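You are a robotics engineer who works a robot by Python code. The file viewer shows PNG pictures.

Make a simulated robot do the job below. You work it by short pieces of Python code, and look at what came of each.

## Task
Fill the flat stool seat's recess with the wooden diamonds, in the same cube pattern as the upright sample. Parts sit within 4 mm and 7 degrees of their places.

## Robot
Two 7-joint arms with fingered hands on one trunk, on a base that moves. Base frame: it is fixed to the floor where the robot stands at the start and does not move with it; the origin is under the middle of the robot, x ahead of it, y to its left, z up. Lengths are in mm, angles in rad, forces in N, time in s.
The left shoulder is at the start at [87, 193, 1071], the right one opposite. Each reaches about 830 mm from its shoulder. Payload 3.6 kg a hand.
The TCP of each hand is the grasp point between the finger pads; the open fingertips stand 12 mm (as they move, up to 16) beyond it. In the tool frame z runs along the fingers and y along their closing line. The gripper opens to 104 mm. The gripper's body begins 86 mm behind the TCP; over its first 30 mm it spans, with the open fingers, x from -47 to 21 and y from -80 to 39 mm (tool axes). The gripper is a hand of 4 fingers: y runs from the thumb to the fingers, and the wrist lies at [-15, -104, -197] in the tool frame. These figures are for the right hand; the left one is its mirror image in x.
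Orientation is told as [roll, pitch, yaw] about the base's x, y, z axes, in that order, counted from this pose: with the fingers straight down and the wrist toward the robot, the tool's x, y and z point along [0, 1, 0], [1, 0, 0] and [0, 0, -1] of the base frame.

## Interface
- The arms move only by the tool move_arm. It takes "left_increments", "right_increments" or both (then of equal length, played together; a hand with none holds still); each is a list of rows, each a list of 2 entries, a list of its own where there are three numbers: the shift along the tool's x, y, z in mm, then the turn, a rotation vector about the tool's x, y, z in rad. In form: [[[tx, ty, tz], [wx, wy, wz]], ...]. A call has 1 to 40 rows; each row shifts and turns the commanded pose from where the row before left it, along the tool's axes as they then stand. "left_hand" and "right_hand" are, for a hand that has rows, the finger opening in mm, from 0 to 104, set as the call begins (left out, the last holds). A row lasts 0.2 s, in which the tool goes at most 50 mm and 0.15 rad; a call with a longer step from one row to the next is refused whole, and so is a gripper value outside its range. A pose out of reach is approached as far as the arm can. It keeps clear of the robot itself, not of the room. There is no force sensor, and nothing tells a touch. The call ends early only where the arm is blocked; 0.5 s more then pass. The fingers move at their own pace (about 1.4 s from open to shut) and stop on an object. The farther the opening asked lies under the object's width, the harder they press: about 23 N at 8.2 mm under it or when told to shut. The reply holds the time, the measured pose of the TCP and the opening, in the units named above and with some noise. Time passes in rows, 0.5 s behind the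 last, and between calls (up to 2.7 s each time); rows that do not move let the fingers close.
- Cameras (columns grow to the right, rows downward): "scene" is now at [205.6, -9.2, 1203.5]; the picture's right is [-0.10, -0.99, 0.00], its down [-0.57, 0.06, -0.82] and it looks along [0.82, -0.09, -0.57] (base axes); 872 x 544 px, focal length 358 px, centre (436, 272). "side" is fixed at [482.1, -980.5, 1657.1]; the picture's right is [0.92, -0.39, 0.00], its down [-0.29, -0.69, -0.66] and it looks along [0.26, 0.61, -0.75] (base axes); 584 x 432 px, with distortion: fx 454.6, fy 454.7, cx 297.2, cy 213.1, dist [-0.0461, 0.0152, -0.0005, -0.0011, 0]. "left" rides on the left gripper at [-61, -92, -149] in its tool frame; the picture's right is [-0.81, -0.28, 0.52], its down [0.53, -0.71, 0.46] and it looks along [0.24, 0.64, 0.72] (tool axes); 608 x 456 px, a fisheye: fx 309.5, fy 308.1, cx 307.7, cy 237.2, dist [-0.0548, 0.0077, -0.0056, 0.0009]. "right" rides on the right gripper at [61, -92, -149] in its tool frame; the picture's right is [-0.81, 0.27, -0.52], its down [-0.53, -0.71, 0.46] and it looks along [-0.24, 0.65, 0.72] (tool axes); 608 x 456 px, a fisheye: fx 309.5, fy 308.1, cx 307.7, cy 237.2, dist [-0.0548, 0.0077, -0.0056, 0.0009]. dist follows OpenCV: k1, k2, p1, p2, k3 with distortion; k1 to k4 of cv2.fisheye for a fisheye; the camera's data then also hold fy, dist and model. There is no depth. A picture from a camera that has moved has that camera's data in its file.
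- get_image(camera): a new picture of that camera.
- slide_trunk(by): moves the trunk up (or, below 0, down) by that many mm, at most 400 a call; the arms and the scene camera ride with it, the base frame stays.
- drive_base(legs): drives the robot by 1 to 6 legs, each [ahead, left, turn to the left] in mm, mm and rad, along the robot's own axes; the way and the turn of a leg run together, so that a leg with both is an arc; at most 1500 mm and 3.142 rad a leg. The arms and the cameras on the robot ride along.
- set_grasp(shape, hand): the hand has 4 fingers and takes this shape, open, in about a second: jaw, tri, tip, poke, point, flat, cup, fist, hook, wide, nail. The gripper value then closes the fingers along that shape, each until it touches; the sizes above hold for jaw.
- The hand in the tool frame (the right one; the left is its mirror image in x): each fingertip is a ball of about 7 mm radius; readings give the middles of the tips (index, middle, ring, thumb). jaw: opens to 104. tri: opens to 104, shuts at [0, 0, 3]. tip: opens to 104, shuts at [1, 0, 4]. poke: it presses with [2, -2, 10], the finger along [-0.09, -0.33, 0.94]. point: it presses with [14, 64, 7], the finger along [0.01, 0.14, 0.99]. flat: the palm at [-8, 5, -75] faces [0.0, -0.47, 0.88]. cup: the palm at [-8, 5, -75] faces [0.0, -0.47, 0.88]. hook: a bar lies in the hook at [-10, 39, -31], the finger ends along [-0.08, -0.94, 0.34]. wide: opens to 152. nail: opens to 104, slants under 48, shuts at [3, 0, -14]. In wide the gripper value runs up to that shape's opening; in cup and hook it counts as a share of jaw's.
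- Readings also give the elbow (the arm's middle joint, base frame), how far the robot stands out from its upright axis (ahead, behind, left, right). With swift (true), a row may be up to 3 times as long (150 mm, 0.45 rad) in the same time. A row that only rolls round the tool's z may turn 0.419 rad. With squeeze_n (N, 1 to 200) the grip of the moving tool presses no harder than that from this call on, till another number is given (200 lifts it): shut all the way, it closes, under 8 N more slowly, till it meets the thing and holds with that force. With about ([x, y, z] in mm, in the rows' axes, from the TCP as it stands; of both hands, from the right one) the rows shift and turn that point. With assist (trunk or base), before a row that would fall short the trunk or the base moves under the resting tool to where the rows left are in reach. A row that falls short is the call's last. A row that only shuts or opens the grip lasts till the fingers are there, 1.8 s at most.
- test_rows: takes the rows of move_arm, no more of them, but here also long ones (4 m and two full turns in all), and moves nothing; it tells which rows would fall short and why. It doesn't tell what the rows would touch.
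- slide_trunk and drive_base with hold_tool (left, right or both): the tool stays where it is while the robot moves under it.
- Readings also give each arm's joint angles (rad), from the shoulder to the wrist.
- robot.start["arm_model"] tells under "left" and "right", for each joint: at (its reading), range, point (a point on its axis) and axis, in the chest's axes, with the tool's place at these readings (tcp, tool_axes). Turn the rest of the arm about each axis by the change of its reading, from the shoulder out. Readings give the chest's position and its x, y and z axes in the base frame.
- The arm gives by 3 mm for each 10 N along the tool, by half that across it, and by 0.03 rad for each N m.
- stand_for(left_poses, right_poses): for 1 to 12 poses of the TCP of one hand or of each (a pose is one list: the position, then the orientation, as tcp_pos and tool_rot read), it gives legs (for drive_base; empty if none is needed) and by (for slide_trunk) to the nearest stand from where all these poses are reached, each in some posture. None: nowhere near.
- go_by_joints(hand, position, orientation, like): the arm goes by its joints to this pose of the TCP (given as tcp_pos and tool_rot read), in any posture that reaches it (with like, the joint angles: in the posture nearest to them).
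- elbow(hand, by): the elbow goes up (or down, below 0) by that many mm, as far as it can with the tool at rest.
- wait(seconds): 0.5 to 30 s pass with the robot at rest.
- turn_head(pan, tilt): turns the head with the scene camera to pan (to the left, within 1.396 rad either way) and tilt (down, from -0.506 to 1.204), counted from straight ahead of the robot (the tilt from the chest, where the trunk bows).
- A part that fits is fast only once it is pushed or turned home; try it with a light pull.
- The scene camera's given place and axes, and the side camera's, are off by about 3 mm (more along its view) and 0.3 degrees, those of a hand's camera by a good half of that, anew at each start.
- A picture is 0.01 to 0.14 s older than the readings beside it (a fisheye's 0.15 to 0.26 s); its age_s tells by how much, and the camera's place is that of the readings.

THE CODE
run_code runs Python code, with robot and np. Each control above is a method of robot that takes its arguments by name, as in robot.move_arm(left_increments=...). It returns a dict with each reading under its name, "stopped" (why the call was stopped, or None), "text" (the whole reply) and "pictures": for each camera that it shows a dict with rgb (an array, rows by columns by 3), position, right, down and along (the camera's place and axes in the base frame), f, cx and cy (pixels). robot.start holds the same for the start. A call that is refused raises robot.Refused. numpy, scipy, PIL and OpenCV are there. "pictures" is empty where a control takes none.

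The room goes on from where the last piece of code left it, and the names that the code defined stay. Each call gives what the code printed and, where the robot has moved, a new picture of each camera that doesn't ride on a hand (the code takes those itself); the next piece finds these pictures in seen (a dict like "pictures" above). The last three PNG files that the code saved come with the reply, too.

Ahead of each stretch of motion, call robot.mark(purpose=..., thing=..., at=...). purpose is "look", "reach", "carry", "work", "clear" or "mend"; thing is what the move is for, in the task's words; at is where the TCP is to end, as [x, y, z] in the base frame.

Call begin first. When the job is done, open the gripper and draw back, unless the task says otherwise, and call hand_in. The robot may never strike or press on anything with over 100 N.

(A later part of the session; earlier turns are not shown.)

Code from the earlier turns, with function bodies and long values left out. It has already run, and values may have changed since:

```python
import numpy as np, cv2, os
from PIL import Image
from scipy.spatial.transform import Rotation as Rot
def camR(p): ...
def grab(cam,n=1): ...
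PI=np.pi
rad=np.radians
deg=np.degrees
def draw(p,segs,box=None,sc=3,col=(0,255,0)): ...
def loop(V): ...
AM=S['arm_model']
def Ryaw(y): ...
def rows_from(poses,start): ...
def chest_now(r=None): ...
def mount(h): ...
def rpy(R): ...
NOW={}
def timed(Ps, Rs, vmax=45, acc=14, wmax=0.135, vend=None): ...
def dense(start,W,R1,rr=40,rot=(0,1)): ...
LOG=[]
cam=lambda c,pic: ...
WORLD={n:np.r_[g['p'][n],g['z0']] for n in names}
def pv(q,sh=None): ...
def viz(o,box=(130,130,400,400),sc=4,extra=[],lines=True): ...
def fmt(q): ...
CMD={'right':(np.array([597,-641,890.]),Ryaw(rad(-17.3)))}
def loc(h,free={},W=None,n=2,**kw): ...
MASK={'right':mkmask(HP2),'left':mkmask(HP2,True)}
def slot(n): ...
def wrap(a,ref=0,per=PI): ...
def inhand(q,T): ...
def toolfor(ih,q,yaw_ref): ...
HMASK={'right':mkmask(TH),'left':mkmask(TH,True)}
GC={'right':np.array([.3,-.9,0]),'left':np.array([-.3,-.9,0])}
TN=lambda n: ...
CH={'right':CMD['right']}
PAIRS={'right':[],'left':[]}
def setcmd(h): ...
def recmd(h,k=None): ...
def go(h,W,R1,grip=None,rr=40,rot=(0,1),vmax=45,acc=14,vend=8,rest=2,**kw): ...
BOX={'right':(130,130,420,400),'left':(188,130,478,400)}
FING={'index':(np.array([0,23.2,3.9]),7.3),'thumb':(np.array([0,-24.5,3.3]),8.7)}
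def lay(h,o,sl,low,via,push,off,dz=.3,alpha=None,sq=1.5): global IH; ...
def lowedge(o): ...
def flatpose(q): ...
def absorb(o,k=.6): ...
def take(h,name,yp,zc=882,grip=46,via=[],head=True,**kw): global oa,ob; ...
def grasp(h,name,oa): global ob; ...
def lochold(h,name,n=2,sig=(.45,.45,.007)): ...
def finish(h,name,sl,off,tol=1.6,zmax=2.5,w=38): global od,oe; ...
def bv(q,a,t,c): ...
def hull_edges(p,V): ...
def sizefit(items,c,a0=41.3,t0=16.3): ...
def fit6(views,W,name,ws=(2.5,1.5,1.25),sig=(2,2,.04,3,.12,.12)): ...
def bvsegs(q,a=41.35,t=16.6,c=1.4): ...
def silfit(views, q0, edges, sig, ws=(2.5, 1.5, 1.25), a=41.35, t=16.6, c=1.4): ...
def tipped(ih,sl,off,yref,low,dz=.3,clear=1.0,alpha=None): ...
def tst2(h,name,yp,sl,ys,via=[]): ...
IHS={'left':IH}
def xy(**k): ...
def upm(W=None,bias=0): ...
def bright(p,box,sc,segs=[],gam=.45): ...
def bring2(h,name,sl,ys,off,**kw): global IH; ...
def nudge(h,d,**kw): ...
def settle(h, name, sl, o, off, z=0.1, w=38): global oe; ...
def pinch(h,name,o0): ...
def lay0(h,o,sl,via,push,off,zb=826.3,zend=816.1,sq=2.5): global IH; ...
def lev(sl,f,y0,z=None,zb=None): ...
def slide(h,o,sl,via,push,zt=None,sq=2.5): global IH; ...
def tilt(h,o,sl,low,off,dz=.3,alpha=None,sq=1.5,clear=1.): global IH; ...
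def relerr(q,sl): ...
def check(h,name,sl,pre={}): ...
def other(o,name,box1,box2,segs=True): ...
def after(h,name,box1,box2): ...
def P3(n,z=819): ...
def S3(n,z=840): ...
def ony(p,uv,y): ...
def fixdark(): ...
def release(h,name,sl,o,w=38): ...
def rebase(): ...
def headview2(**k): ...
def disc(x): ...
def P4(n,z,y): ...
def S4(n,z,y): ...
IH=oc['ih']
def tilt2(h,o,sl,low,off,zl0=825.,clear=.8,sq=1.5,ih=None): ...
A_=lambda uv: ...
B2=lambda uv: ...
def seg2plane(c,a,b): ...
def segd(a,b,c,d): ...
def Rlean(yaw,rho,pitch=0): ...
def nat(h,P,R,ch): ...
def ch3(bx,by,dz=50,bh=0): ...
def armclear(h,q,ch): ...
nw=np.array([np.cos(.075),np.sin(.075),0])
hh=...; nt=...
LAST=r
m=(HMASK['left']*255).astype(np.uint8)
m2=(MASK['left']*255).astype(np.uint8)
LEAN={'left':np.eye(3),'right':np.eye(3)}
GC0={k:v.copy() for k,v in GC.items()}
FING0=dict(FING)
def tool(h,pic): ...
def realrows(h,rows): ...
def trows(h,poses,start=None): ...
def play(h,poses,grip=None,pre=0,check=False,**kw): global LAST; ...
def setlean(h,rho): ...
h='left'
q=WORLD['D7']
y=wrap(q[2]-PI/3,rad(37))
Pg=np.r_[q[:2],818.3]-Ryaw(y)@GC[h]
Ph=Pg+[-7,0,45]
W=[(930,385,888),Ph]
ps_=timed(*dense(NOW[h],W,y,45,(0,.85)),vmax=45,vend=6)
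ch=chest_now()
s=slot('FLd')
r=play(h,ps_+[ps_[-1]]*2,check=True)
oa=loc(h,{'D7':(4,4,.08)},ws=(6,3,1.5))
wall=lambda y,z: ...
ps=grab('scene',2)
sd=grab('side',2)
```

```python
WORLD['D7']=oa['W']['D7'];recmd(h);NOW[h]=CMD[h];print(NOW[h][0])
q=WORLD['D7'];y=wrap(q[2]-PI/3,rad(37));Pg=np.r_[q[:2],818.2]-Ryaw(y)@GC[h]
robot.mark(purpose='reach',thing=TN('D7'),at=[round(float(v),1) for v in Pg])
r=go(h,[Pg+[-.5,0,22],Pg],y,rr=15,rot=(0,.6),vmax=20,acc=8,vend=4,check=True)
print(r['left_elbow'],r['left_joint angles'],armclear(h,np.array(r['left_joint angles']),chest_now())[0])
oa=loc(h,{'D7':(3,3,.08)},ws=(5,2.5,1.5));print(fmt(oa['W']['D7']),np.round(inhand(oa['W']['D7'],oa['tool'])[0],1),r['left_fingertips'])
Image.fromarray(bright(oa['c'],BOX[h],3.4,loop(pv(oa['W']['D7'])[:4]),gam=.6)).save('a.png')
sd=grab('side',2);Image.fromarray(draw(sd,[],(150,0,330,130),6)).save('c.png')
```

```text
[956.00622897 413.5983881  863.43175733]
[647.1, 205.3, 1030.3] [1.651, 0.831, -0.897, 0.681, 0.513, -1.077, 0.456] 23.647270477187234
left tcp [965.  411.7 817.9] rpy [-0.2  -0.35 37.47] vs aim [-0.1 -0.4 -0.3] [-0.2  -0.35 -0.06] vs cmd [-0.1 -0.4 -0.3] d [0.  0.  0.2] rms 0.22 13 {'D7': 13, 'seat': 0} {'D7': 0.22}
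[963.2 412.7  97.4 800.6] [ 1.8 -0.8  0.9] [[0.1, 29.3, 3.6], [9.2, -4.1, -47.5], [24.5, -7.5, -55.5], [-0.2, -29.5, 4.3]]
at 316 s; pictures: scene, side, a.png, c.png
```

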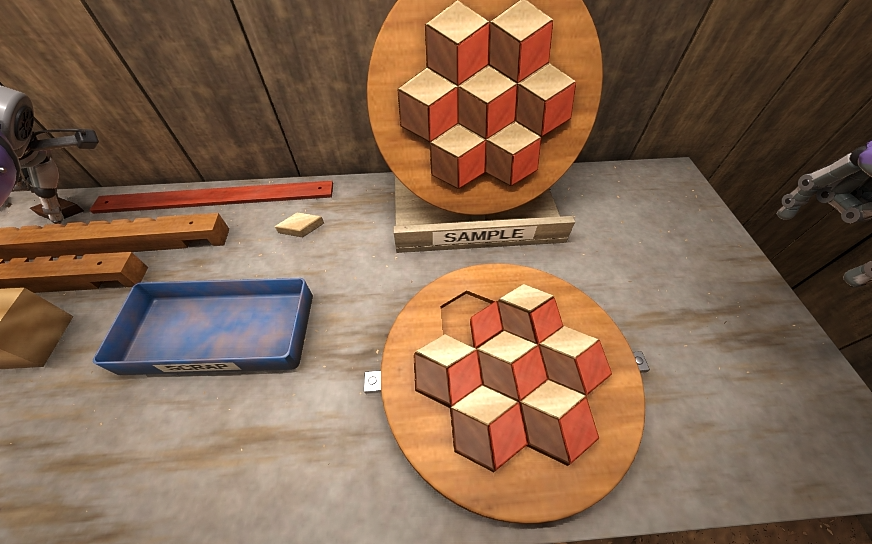

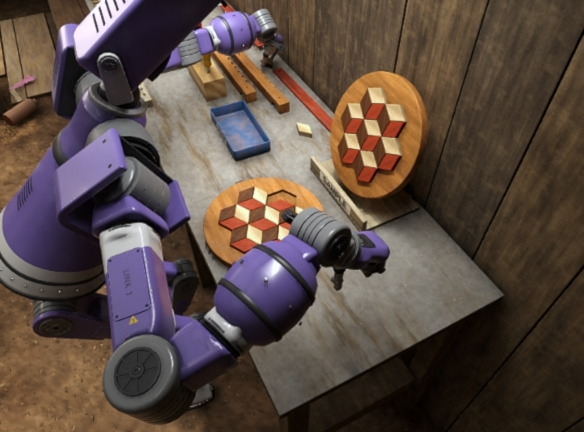

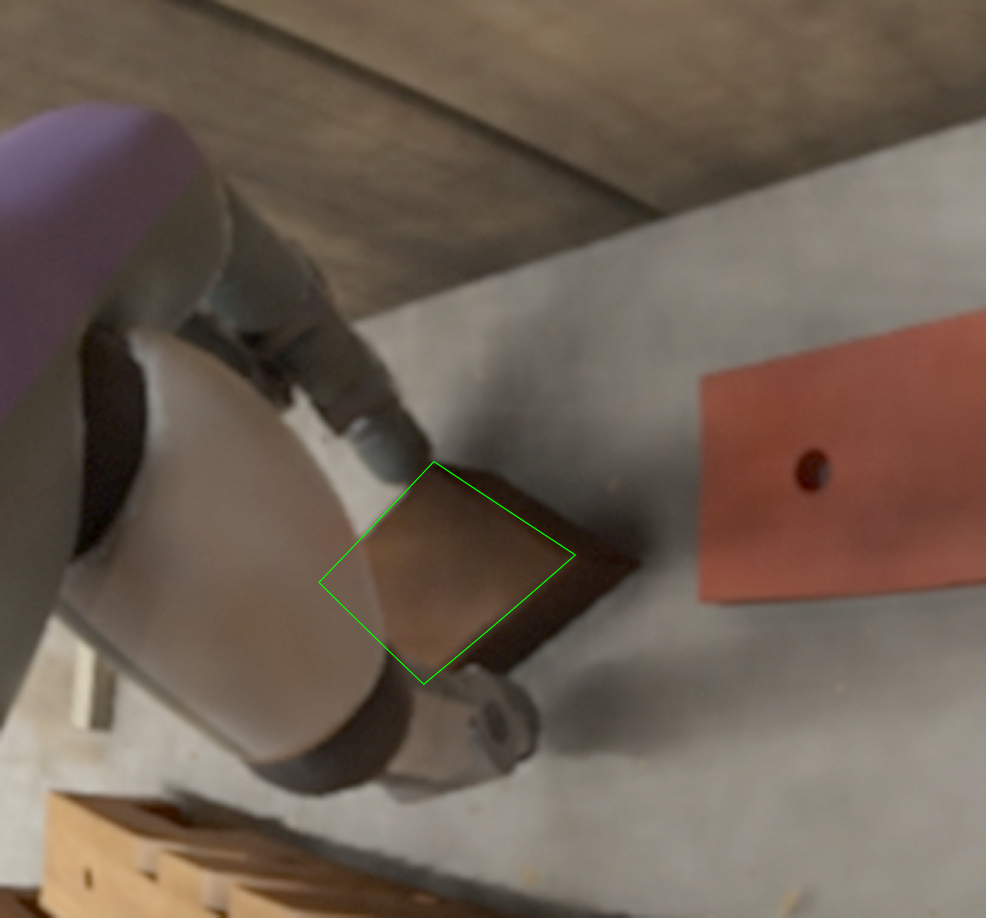

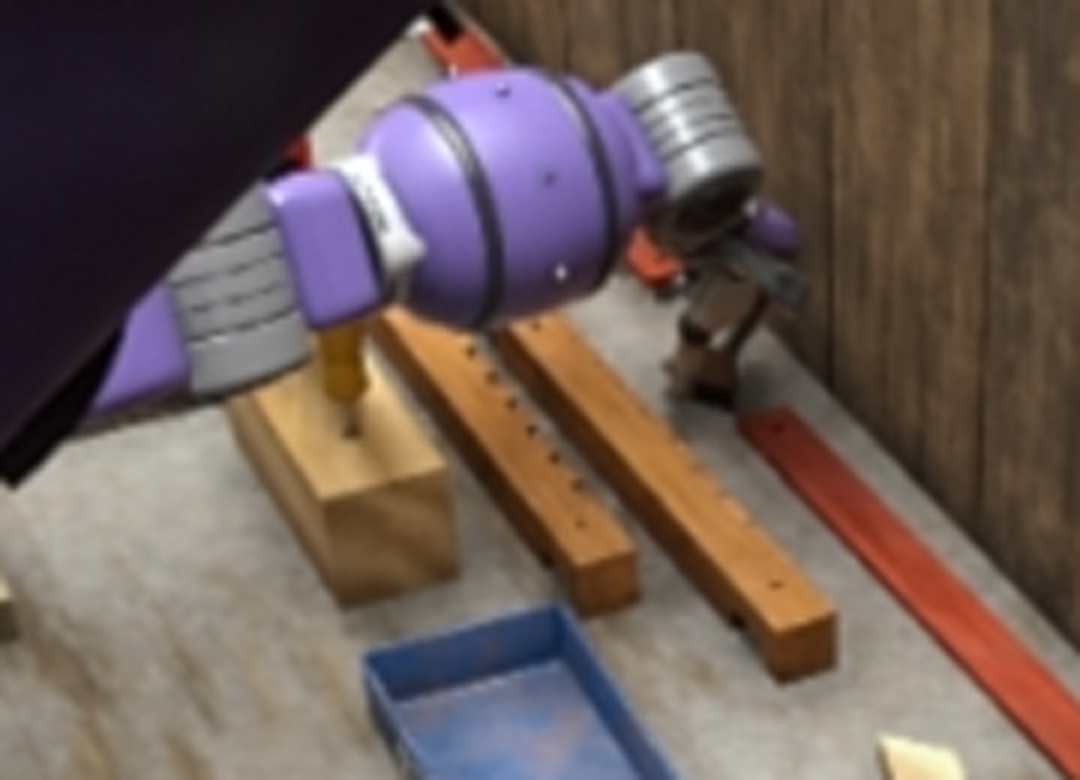

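```python
WORLD['D7']=oa['W']['D7'];ob=pinch(h,'D7',oa);print(ob['ok'],IH[0],np.round(IH[1],3))
Image.fromarray(bright(ob['c'],BOX[h],3.4,loop(pv(ob['W']['D7'])[:4]),gam=.6)).save('a.png');Image.fromarray(viz(ob,BOX[h],3.4)).save('b.png')
```

```text
left tcp [964.9 411.7 817.9] rpy [-0.21 -0.35 37.48] vs aim [-0.1 -0.  -0. ] [-0.01 -0.    0.02] vs cmd [-0.1 -0.4 -0.3] d [0. 0. 0.] rms 9 0 {'seat': 0} {}
   pinched 29.5 [963.1 412.5  97.4 800.6] [962.9 413.1  97.2 800.6] 35 0.27 in tool [ 2.3 -0.7  0.9] [0.7, 22.9, 4.2] [0.2, -24.3, 3.7]
True [ 2.2592514  -0.73577583  0.86949667] [[ 0.864  0.504 -0.004]
 [ 0.504 -0.864  0.006]
 [-0.    -0.007 -1.   ]]
at 317 s; pictures: scene, side, a.png, b.png
```

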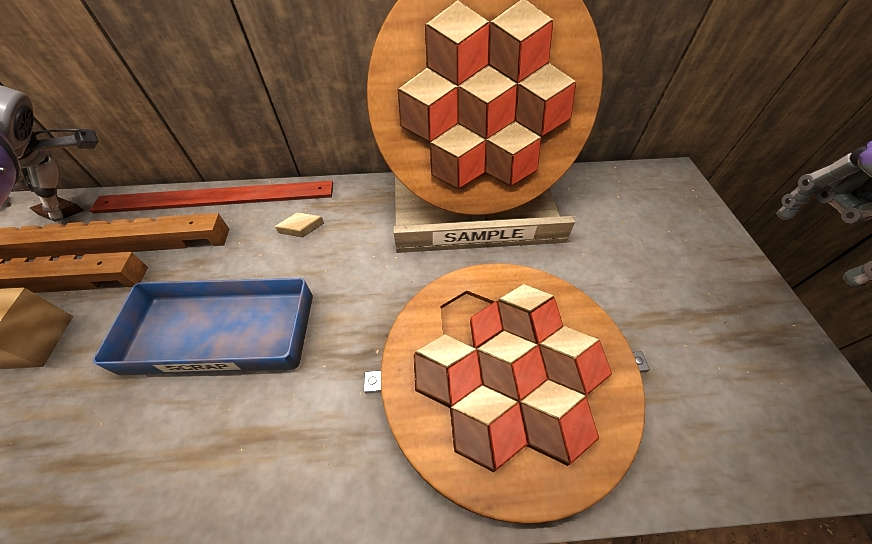

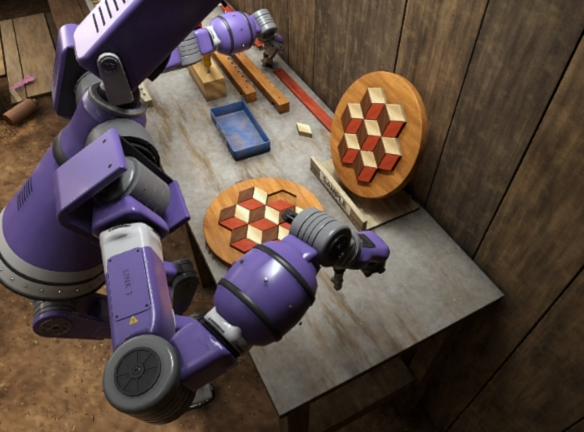

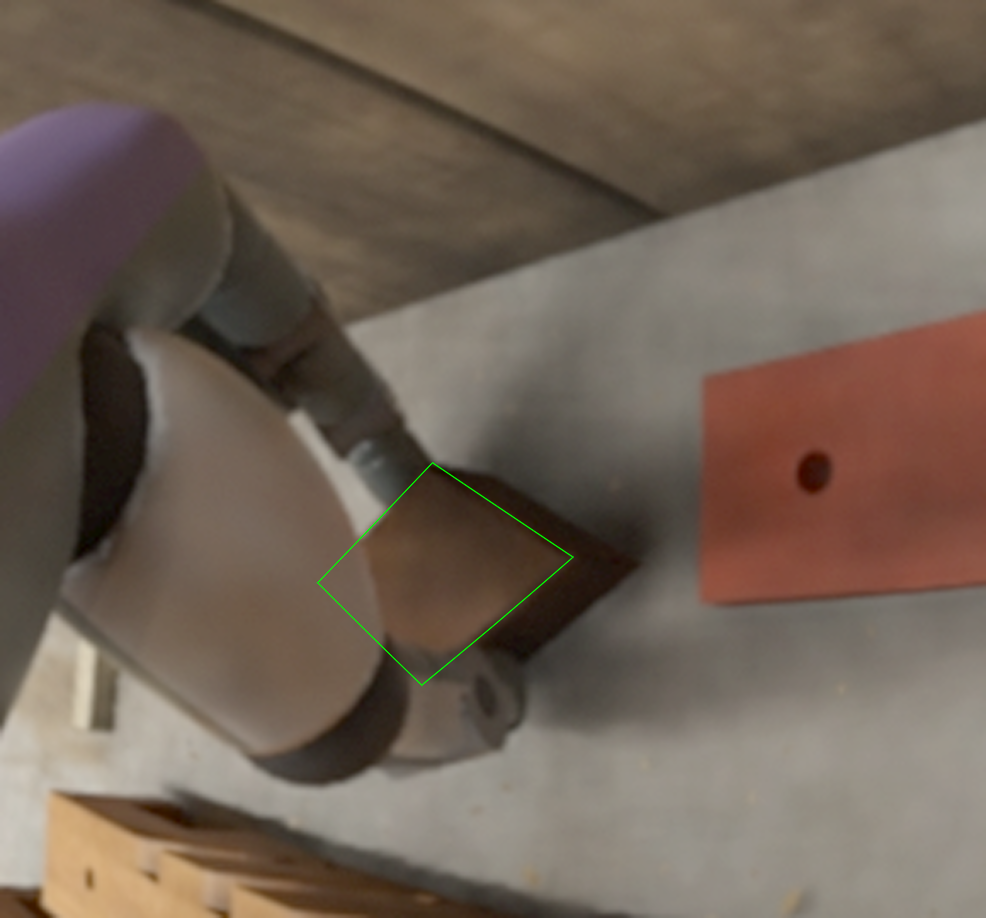

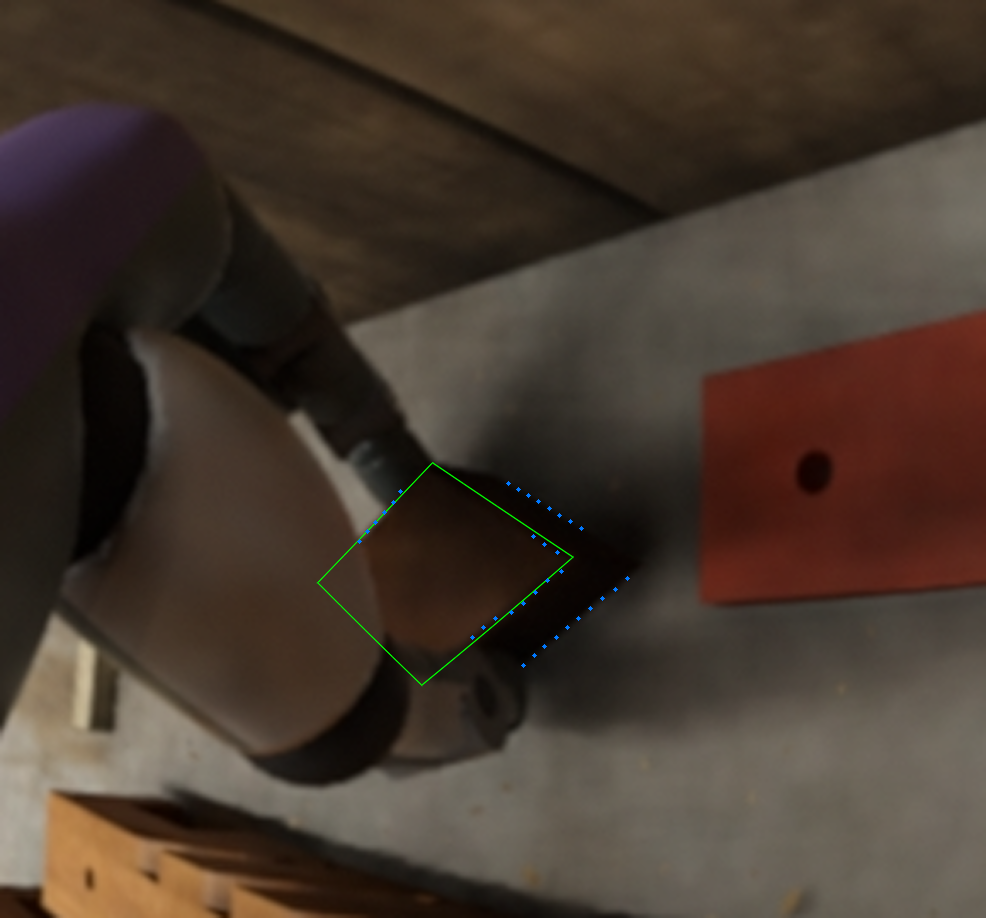

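```python
IH=IHS[h];NOW[h]=CMD[h];sl='FLd'
q=slot(sl).copy();Pf,y=toolfor(IH,q,rad(-26));q[3]=836.5;q[:2]+=xy(u=5,m=4);P,y=toolfor(IH,q,rad(-26));print(P,deg(y))
P0_=NOW[h][0];W=[(P0_[0]-6,P0_[1]-3,892),(880,170,900),(P[0],P[1],886),P]
Lt=np.linalg.norm(np.diff(np.array([P0_]+W),axis=0),axis=1).sum()
ps_=timed(*dense(NOW[h],W,y,45,(120/Lt,1-22/Lt)),vmax=45,vend=6);ch=chest_now();worst=99
for P_,R_ in ps_:
    Q,E,d=nat(h,P_,R_@LEAN[h],ch);c_=[armclear(h,qq,ch)[0] for qq in Q[::2]]
    print(np.round(P_),np.round(deg(rpy(R_))),len(Q),round(d),np.round([E[:,2].min(),E[:,2].max()]) if len(Q) else '',np.round([min(c_),max(c_)]) if c_ else '')
    if c_:worst=min(worst,min(c_))
print(len(ps_),worst,trows(h,ps_))
```

```text
[ 747.40205826 -225.62584041  853.81949667] -25.443938143234405
[964. 412. 828.] [-0. -0. 38.] 20 583 [ 995. 1119.] [25. 49.]
[962. 411. 850.] [-0. -0. 38.] 20 577 [ 997. 1138.] [27. 58.]
[956. 398. 882.] [-0. -0. 38.] 19 561 [ 993. 1166.] [35. 76.]
[942. 358. 894.] [-0. -0. 38.] 17 528 [ 974. 1182.] [44. 90.]
[928. 316. 895.] [-0. -0. 35.] 16 494 [ 951. 1185.] [55. 93.]
[915. 275. 896.] [-0. -0. 32.] 15 459 [ 935. 1183.] [ 70. 111.]
[901. 233. 898.] [-0. -0. 27.] 14 425 [ 937. 1198.] [ 87. 124.]
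[887. 191. 899.] [-0. -0. 23.] 13 393 [ 932. 1192.] [ 98. 147.]
[873. 149. 899.] [-0. -0. 17.] 12 364 [ 948. 1205.] [102. 161.]
[859. 107. 898.] [-0. -0. 12.] 12 337 [ 949. 1218.] [101. 179.]
[845.  65. 896.] [-0. -0.  6.] 11 314 [ 975. 1229.] [ 94. 212.]
[831.  24. 895.] [-0. -0.  1.] 11 295 [ 980. 1239.] [ 89. 227.]
[817. -18. 893.] [-0. -0. -5.] 11 281 [1010. 1269.] [ 91. 269.]
[803. -60. 892.] [ -0.  -0. -10.] 12 273 [1015. 1294.] [ 99. 290.]
[ 789. -102.  890.] [ -0.  -0. -15.] 12 270 [1047. 1314.] [119. 337.]
[ 777. -139.  889.] [ -0.  -0. -19.] 12 273 [1053. 1317.] [149. 358.]
[ 766. -170.  888.] [ -0.  -0. -22.] 12 280 [1062. 1320.] [180. 375.]
[ 757. -196.  886.] [ -0.  -0. -24.] 12 288 [1074. 1323.] [210. 388.]
[ 751. -216.  881.] [ -0.  -0. -25.] 12 296 [1058. 1311.] [225. 388.]
[ 747. -225.  869.] [  0.   0. -25.] 13 302 [1044. 1310.] [231. 402.]
[ 747. -226.  859.] [  0.   0. -25.] 14 305 [1035. 1312.] [229. 402.]
[ 747. -226.  854.] [  0.   0. -25.] 14 306 [1032. 1308.] [228. 401.]
22 24.52386945174809 every row is in reach
left fingertips at the last pose, as now bent (base frame): [[768.0, -235.0, 850.0], [738.0, -236.0, 904.0], [742.0, -223.0, 918.0], [725.0, -215.0, 851.0]]
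at 317 s; pictures: scene, side
```

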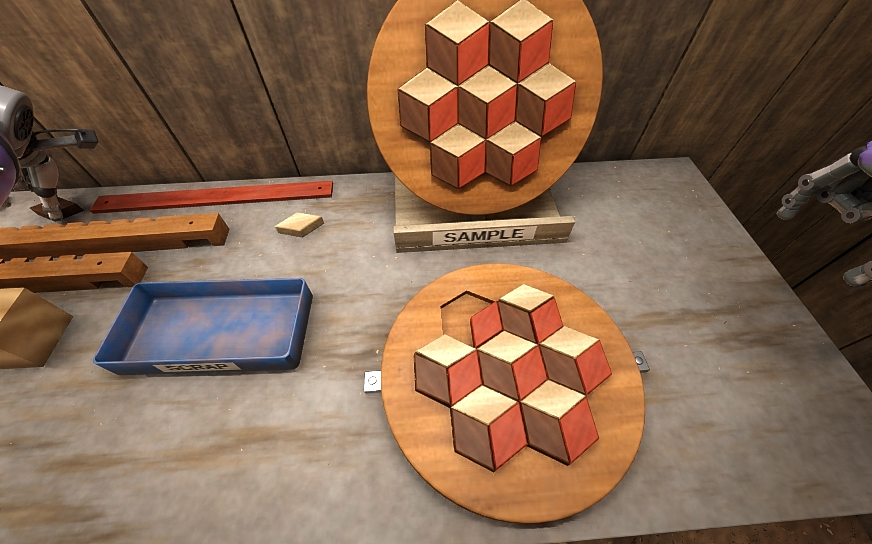

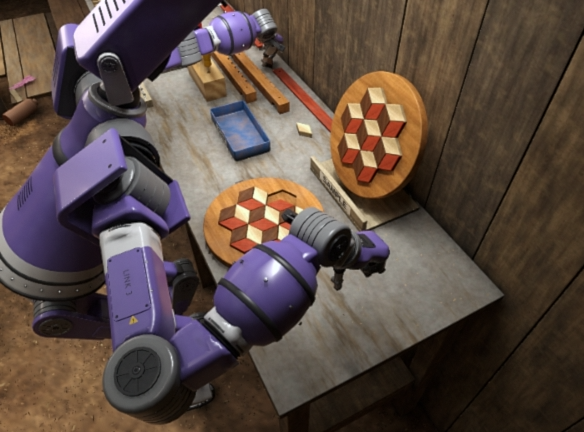

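```python
robot.mark(purpose='carry',thing=TN('D7'),at=[round(float(v),1) for v in Pf]);WORLD.pop('D7',None)
r=play(h,ps_+[ps_[-1]]*2,check=True);print(r['left_elbow'],r['left_joint angles'])
oc=lochold(h,'D7',n=3);recmd(h);print(relerr(oc['held'],sl),lowedge(oc));print(upm(oc['W']))
Image.fromarray(viz(oc,(150,110,500,430),3)).save('b.png');Image.fromarray(bright(oc['c'],(150,110,500,430),3,gam=.6)).save('a.png')
```

```text
[741.7, 23.4, 1087.0] [2.03, 0.195, -1.813, 2.269, 0.702, -1.82, 1.489]
left tcp [ 746.5 -225.   851.3] rpy [  0.24   0.06 -25.24] vs aim [-0.9  0.6 -2.5] [0.24 0.06 0.2 ] d [-0.5  0.4 -0.1] rms 0.39 386
   held [ 746.6 -223.1   34.5  834.     0.6    0.2] slip [-0.3 -0.4  0. ] 27 0.2 w 28.7 [0.7, 22.9, 4.2] [0.2, -24.3, 3.7]
u5.3 p8.2 m2.9 r0.2 [17.9 18.  18.2 18.3]
NRr u-1.7 p-1.7 m-0.0 r-0.1; NRd u-1.9 p-2.9 m-1.0 r-0.4; NLr u-0.2 p-1.4 m-1.2 r-0.1; NRl u-1.6 p-1.1 m0.5 r0.5; Rd u-1.1 p-2.6 m-1.5 r-0.9; Rr u-2.0 p-1.7 m0.2 r0.7; H0r u-1.1 p-0.6 m0.5 r1.2; NLd u0.6 p-1.1 m-1.7 r-0.5; NLl u0.4 p-0.7 m-1.1 r0.7; H0d u-0.7 p-0.5 m0.2 r-0.9; Lr u-0.1 p-0.4 m-0.3 r0.1; Ll u-1.1 p-0.4 m0.7 r-2.7; Rl u-1.2 p-0.7 m0.6 r0.3; H0l u0.2 p-0.3 m-0.5 r-0.3; FLr u1.6 p0.9 m-0.7 r0.2; FRd u1.1 p1.0 m-0.0 r-0.6; Ld u0.5 p-0.3 m-0.8 r-0.0; FRr u-0.3 p-0.5 m-0.2 r-0.8; FRl u-1.3 p0.7 m2.0 r-0.7
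at 322 s; pictures: scene, side, b.png, a.png
```

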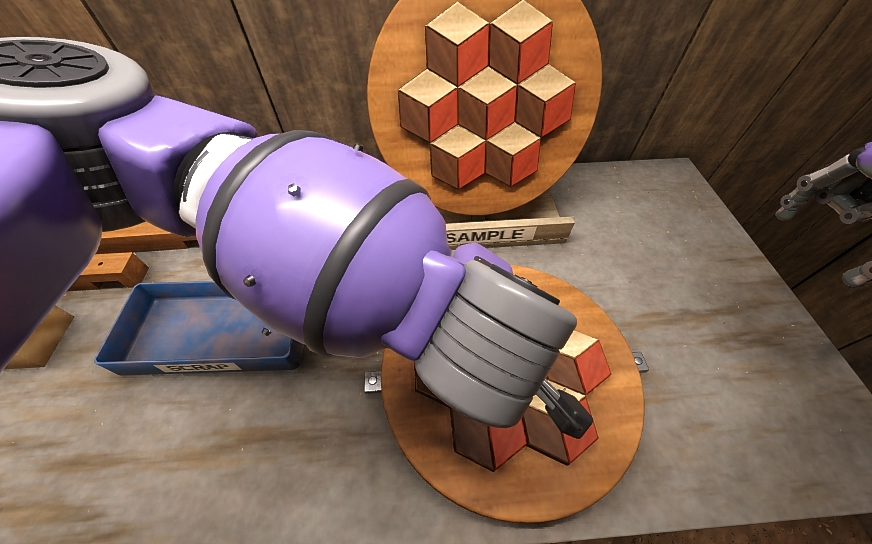

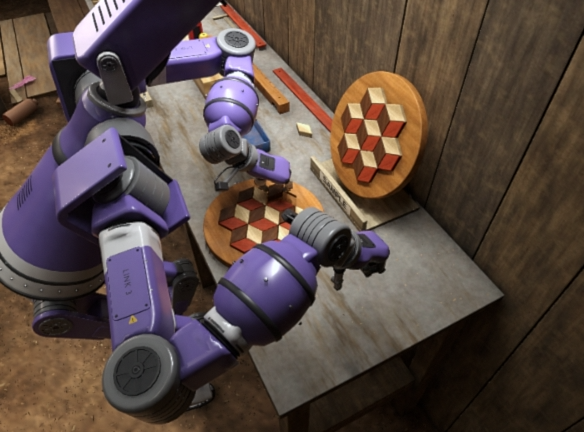

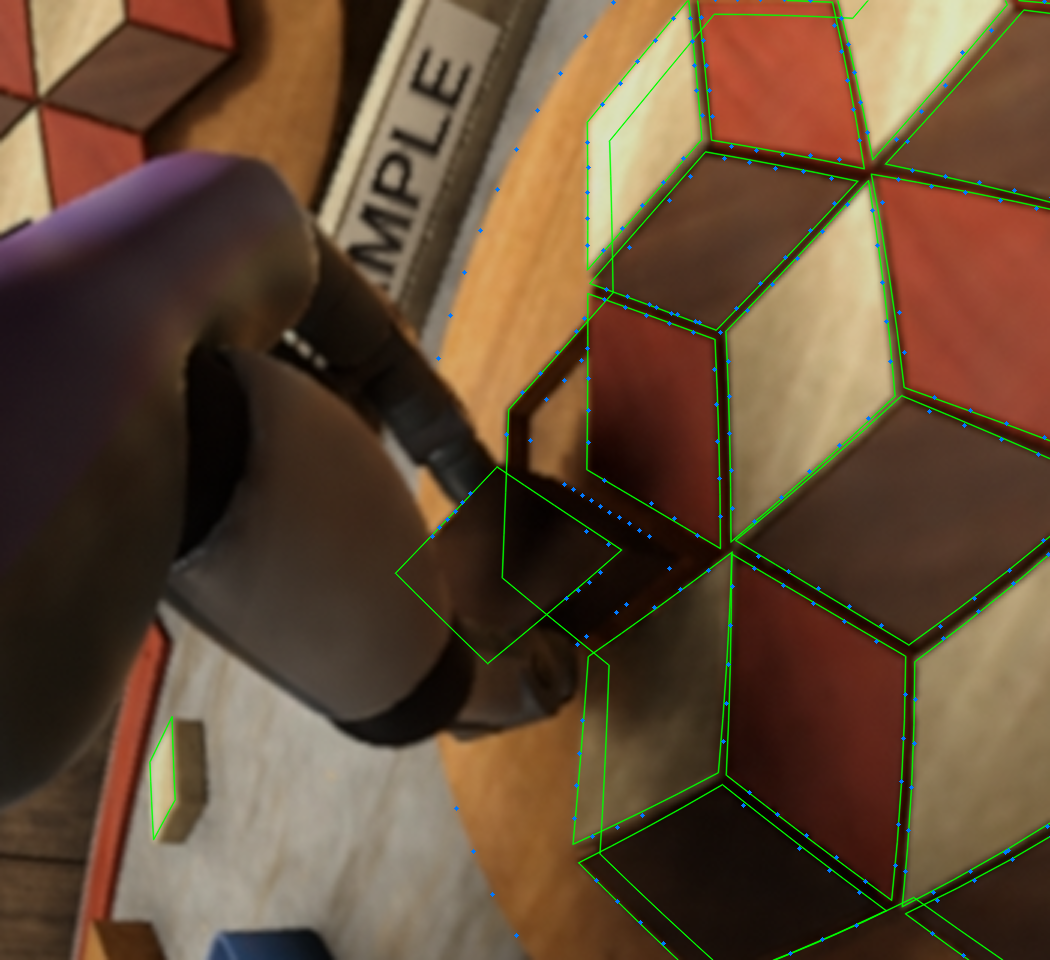

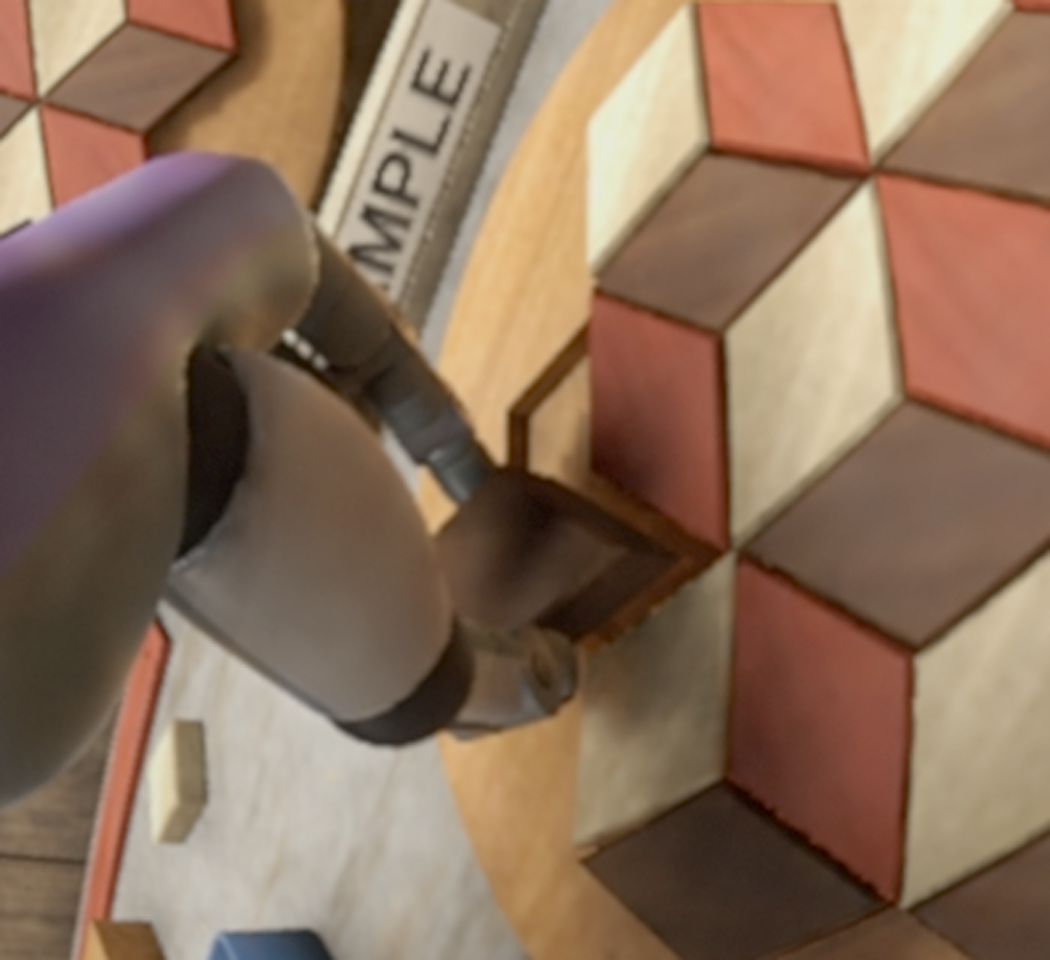

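```python
print(np.array(AM['left']['range']).round(2).tolist())
Pt,Rt,a,zl=tipped(oc['ih'],sl,xy(u=-.6,m=-.5),rad(-25),'index',2.5,1.2);print(Pt,deg(a),zl,trows(h,[(Pt,Rt)]))
r=slide(h,oc,sl,xy(u=5,m=3.5),xy(u=-1.3,m=-1.5),zt=845.6,sq=4);print(r['left_elbow'],r['left_joint angles'])
od=check(h,'D7',sl,pre={'FLr':xy(u=-.3,m=-.7),'FRd':xy(u=.3,m=0),'Ll':xy(u=-.6,m=-.6)})
```

```text
[[-1.15, 2.97], [-0.4, 2.57], [-2.57, 2.57], [0.03, 2.51], [-2.86, 2.86], [-2.01, 2.01], [-3.0, 3.0]]
[ 743.90685869 -233.44715428  839.34215508] 14.0 822.9224795084893 every row is in reach
left fingertips at the last pose, as now bent (base frame): [[764.0, -243.0, 833.0], [747.0, -251.0, 895.0], [753.0, -240.0, 909.0], [723.0, -224.0, 845.0]]
[744.7, 13.5, 1082.4] [2.011, 0.169, -1.817, 2.271, 0.686, -1.834, 1.508]
left tcp [ 738.1 -232.7  847.2] rpy [ -0.29  -0.25 -25.79] vs aim [-0.1 -0.5  1.6] [-0.29 -0.25 -0.32] d [-0.5  2.3  0.5] rms 0.35 361
   held [ 738.4 -230.9   34.   829.9   -0.     0.1] slip [ 0.2 -0.1  0. ] 10 0.25 w 28.3 [0.7, 22.9, 4.2] [0.2, -24.3, 3.7]
   held u-1.9 p-3.0 m-1.1 r-0.3 | lands u-1.9 p-3.0 m-1.1 r-0.3 corners [13.9 14.  14.  14.1]
    NRr u-1.6 p-2.0 m-0.4 r-0.2; NRd u-1.5 p-2.8 m-1.3 r-0.8; NLr u0.0 p-1.2 m-1.2 r-0.5; NRl u-1.6 p-1.3 m0.3 r0.4; Rd u-1.1 p-2.6 m-1.5 r-0.8; Rr u-1.9 p-1.2 m0.7 r-0.3; H0r u-1.1 p-0.7 m0.4 r1.1; NLd u1.1 p-1.0 m-2.2 r-0.1; NLl u0.6 p-0.8 m-1.4 r0.6; H0d u-0.5 p-0.6 m-0.1 r-0.9; Lr u0.2 p-0.3 m-0.6 r0.1; Ll u0.1 p-0.5 m-0.6 r-0.4; Rl u-1.8 p-0.8 m1.0 r-0.3; H0l u-0.3 p-1.1 m-0.8 r0.4; FLr u-0.8 p-1.1 m-0.3 r-0.2; FRd u-0.3 p0.5 m0.8 r0.0; Ld u0.4 p0.4 m-0.0 r0.7; FRr u-1.3 p-0.6 m0.7 r-0.9; FRl u-1.3 p0.8 m2.1 r-0.7
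at 324 s; pictures: scene, side, b.png, c.png
```

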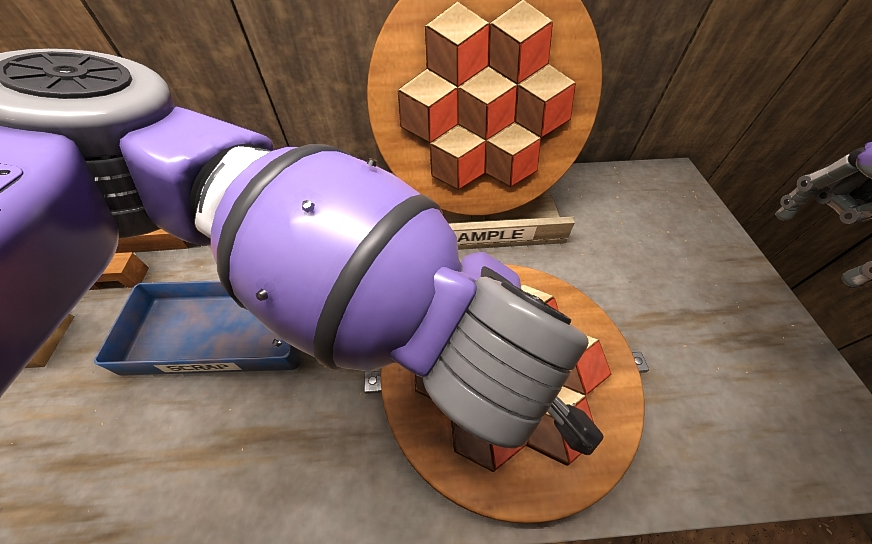

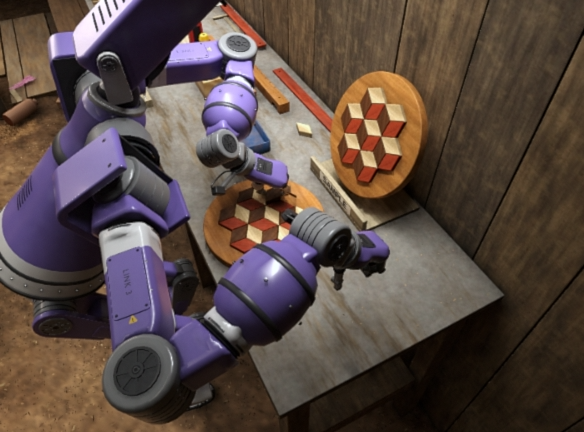

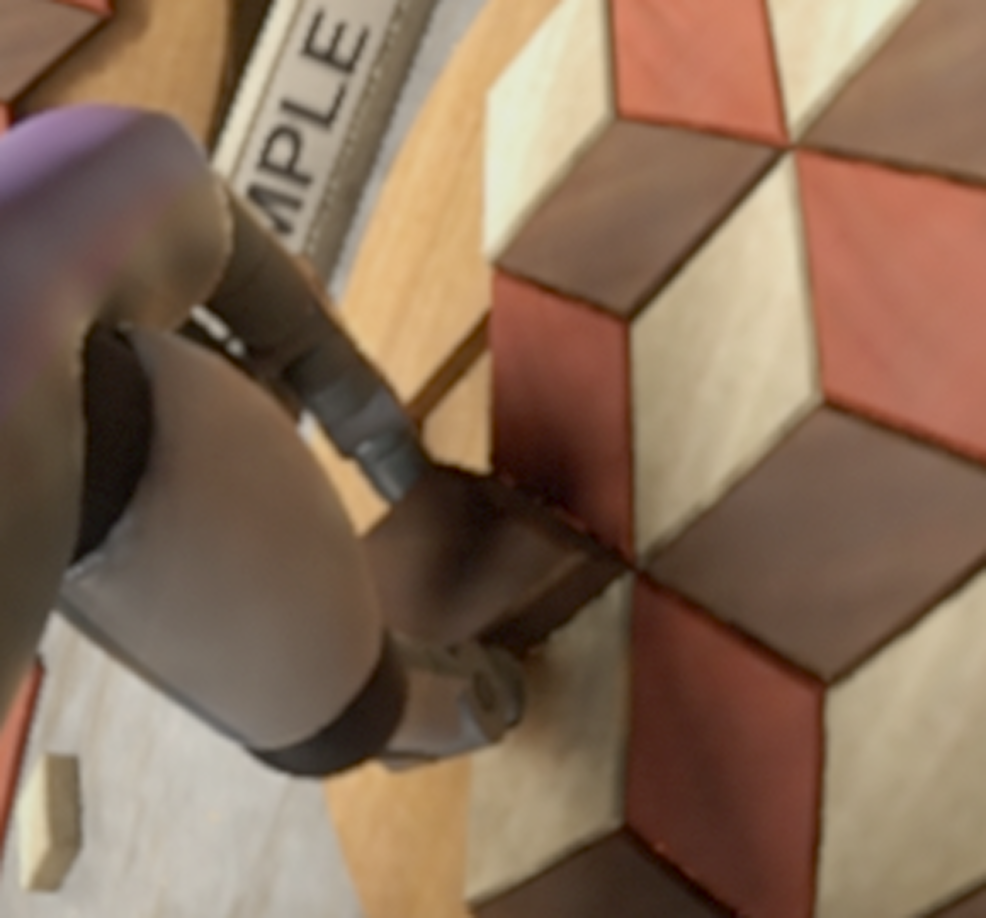

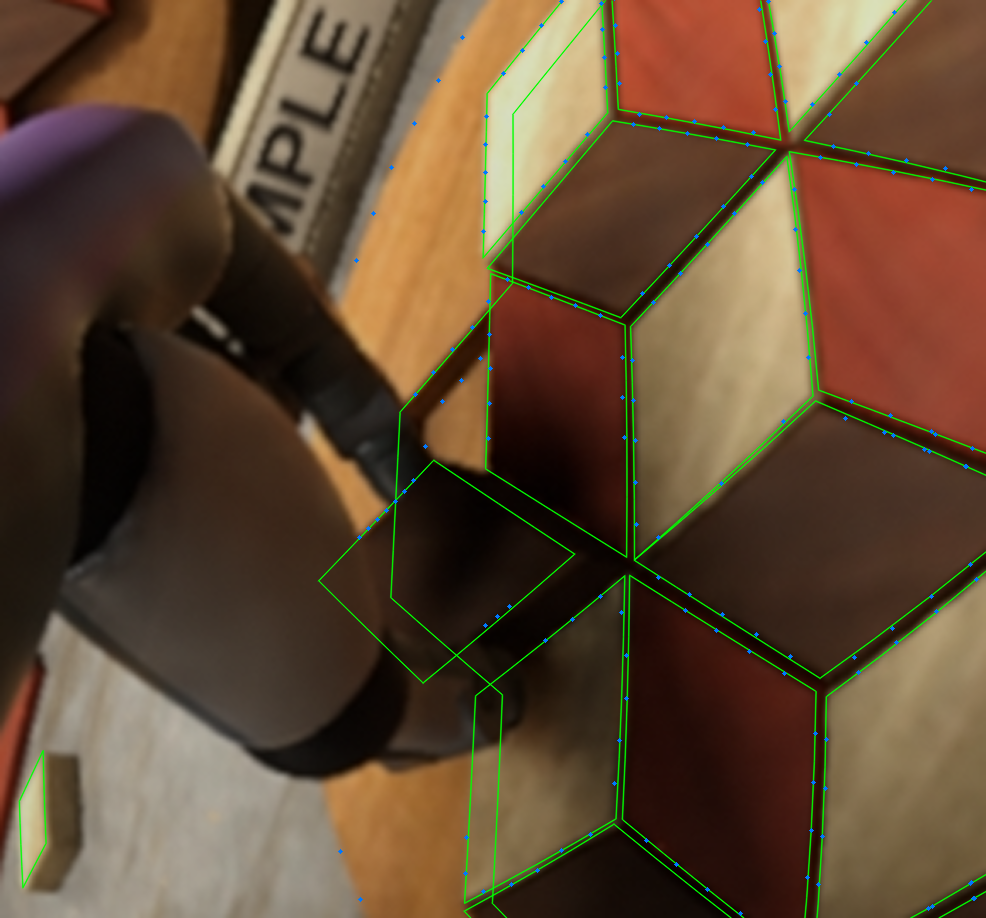

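```python
absorb(od,.7);recmd(h)
od['ih']=(np.array([2.1,-.6,.9]),od['ih'][1]);print(od['ih'][0],IHS[h][0])
r=tilt(h,od,sl,'index',xy(u=-.3,m=-.7),dz=1.8,clear=1.2,sq=2);print(r['left_elbow'],r['left_joint angles'])
od=check(h,'D7',sl)
```

```text
[ 2.1 -0.6  0.9] [ 2.2592514  -0.73577583  0.86949667]
   tilt 15.0 low finger at 822.1
[743.0, 11.2, 1080.5] [2.014, 0.161, -1.724, 2.075, 0.967, -1.752, 1.299]
left tcp [ 744.2 -232.8  840.3] rpy [  0.08  15.17 -25.05] vs aim [0.3 0.8 1.4] [0.02 0.17 0.42] d [0.2 1.1 0.6] rms 0.36 367
   held [ 744.  -230.4   34.7  823.1    6.8   13.9] slip [-0.3  0.1  0. ] 11 0.23 w 31.1 [-0.2, 22.2, 4.0] [-0.1, -25.5, 3.3]
   held u-1.8 p1.9 m3.8 r0.4 | lands u0.7 p-0.5 m-1.2 r0.4 corners [ 3.1  3.3 12.4 12.6]
    NRr u-1.8 p-2.2 m-0.4 r0.1; NRd u-1.0 p-2.5 m-1.5 r-0.4; NLr u0.0 p-0.9 m-0.9 r-0.3; NRl u-1.2 p-1.5 m-0.3 r1.1; Rd u-1.1 p-2.3 m-1.1 r-0.9; Rr u-2.2 p-1.7 m0.5 r0.1; H0r u-0.8 p-0.9 m-0.1 r0.8; NLd u0.8 p-1.3 m-2.1 r-0.3; NLl u0.8 p-1.0 m-1.8 r0.4; H0d u-0.4 p-0.8 m-0.3 r-0.6; Lr u0.5 p-0.4 m-0.9 r0.2; Ll u0.5 p-0.7 m-1.2 r-0.7; Rl u-1.8 p-0.9 m0.9 r-0.6; H0l u-0.2 p-1.2 m-1.0 r1.4; FLr u-1.0 p-0.7 m0.3 r-0.2; FRd u-0.5 p0.3 m0.9 r0.3; Ld u1.2 p-0.3 m-1.5 r-0.2; FRr u-1.5 p-0.7 m0.8 r-0.8; FRl u-1.4 p0.7 m2.1 r-1.0
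at 326 s; pictures: scene, side, b.png, c.png
```

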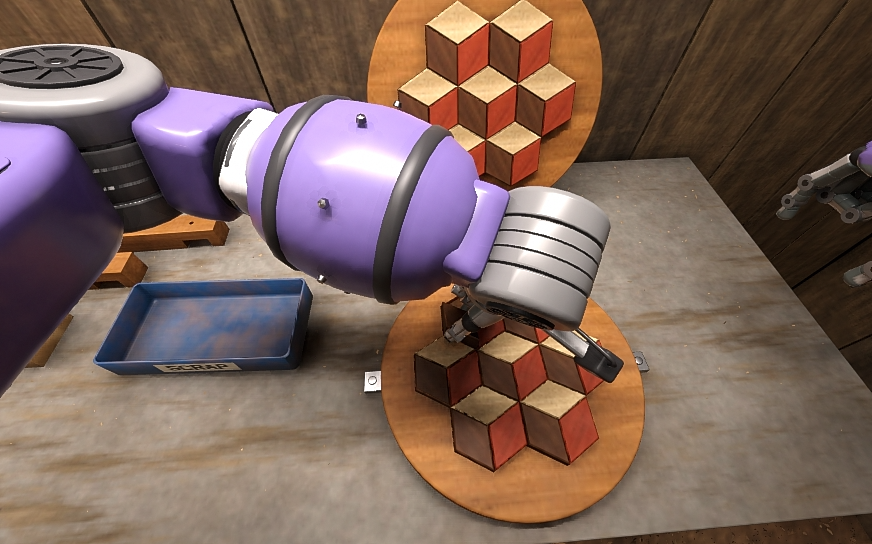

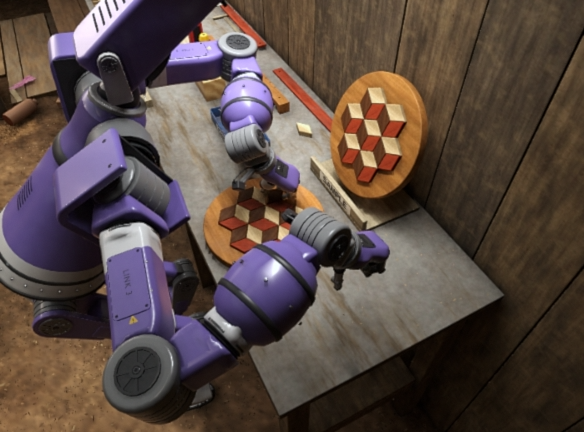

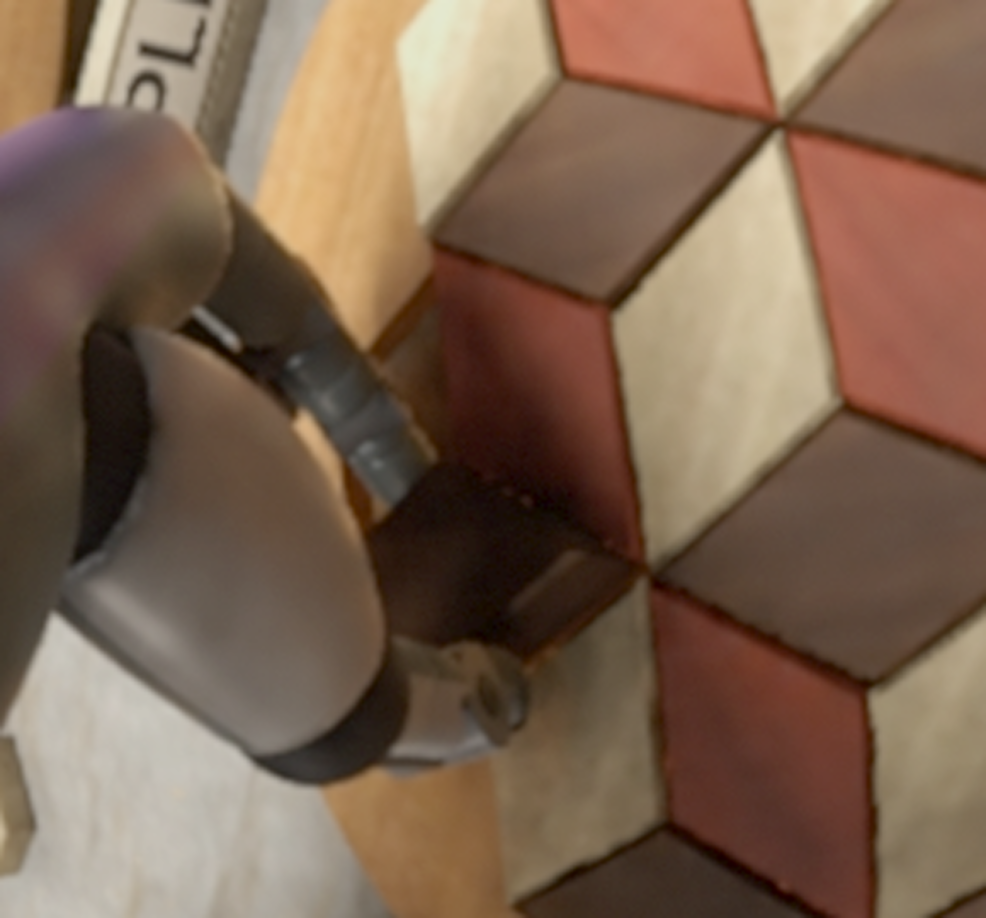

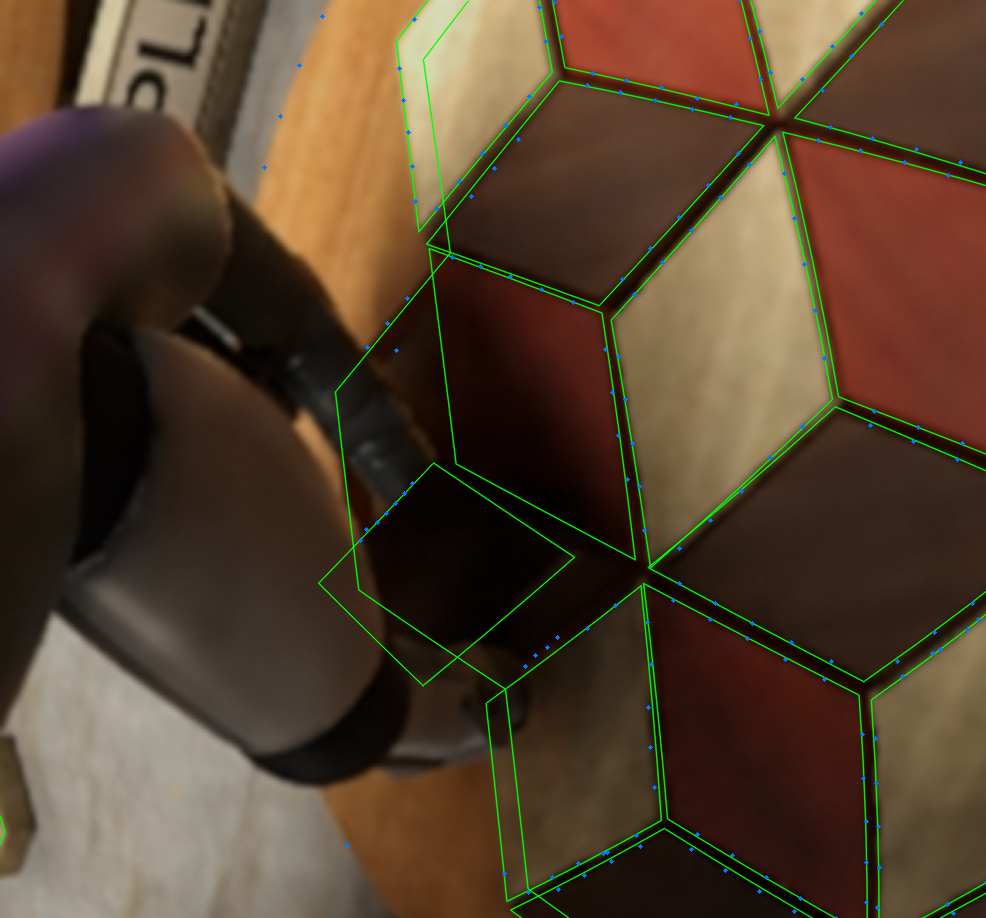

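```python
oe=release(h,'D7',sl,od,38);print(upm())
ps=grab('scene',3);Image.fromarray(bright(cam('scene',ps),(400,270,520,390),7,gam=.6)).save('a.png')
```

```text
left tcp [ 744.  -232.7  840.4] rpy [  0.09  15.11 -25.06] vs aim [-0.1  0.   0.1] [ 0.   -0.07 -0.01] vs cmd [-0.   0.6  1.8] d [0.  1.1 0.7] rms 0.36 366 {'seat': 30} {}
   released D7 FLd u-0.5 p1.7 m2.2 r0.3 13 0.2 37.4 [-0.4, 26.4, 4.0] [0.6, -26.9, 3.6]
NRr u-1.8 p-2.2 m-0.4 r0.0; NRd u-1.0 p-2.5 m-1.5 r-0.3; NLr u0.0 p-1.0 m-1.1 r-0.3; NRl u-1.2 p-1.5 m-0.3 r1.1; Rd u-1.2 p-2.4 m-1.2 r-0.8; Rr u-2.2 p-1.7 m0.5 r0.1; H0r u-0.9 p-0.9 m-0.0 r0.9; NLd u0.9 p-1.3 m-2.2 r-0.3; NLl u0.7 p-1.0 m-1.7 r0.5; H0d u-0.5 p-0.8 m-0.4 r-0.6; Lr u0.5 p-0.5 m-0.9 r0.2; Ll u0.7 p-0.7 m-1.3 r-0.6; Rl u-1.8 p-0.9 m0.8 r-0.6; H0l u-0.2 p-1.2 m-1.0 r1.3; FLr u-1.0 p-0.7 m0.3 r0.1; FRd u-0.4 p0.3 m0.8 r0.3; Ld u1.1 p-0.2 m-1.4 r-0.2; FRr u-1.4 p-0.7 m0.7 r-0.8; FRl u-1.4 p0.6 m2.0 r-0.9; FLd u-0.5 p1.7 m2.2 r0.3
at 327 s; pictures: scene, side, b.png, c.png, a.png
```

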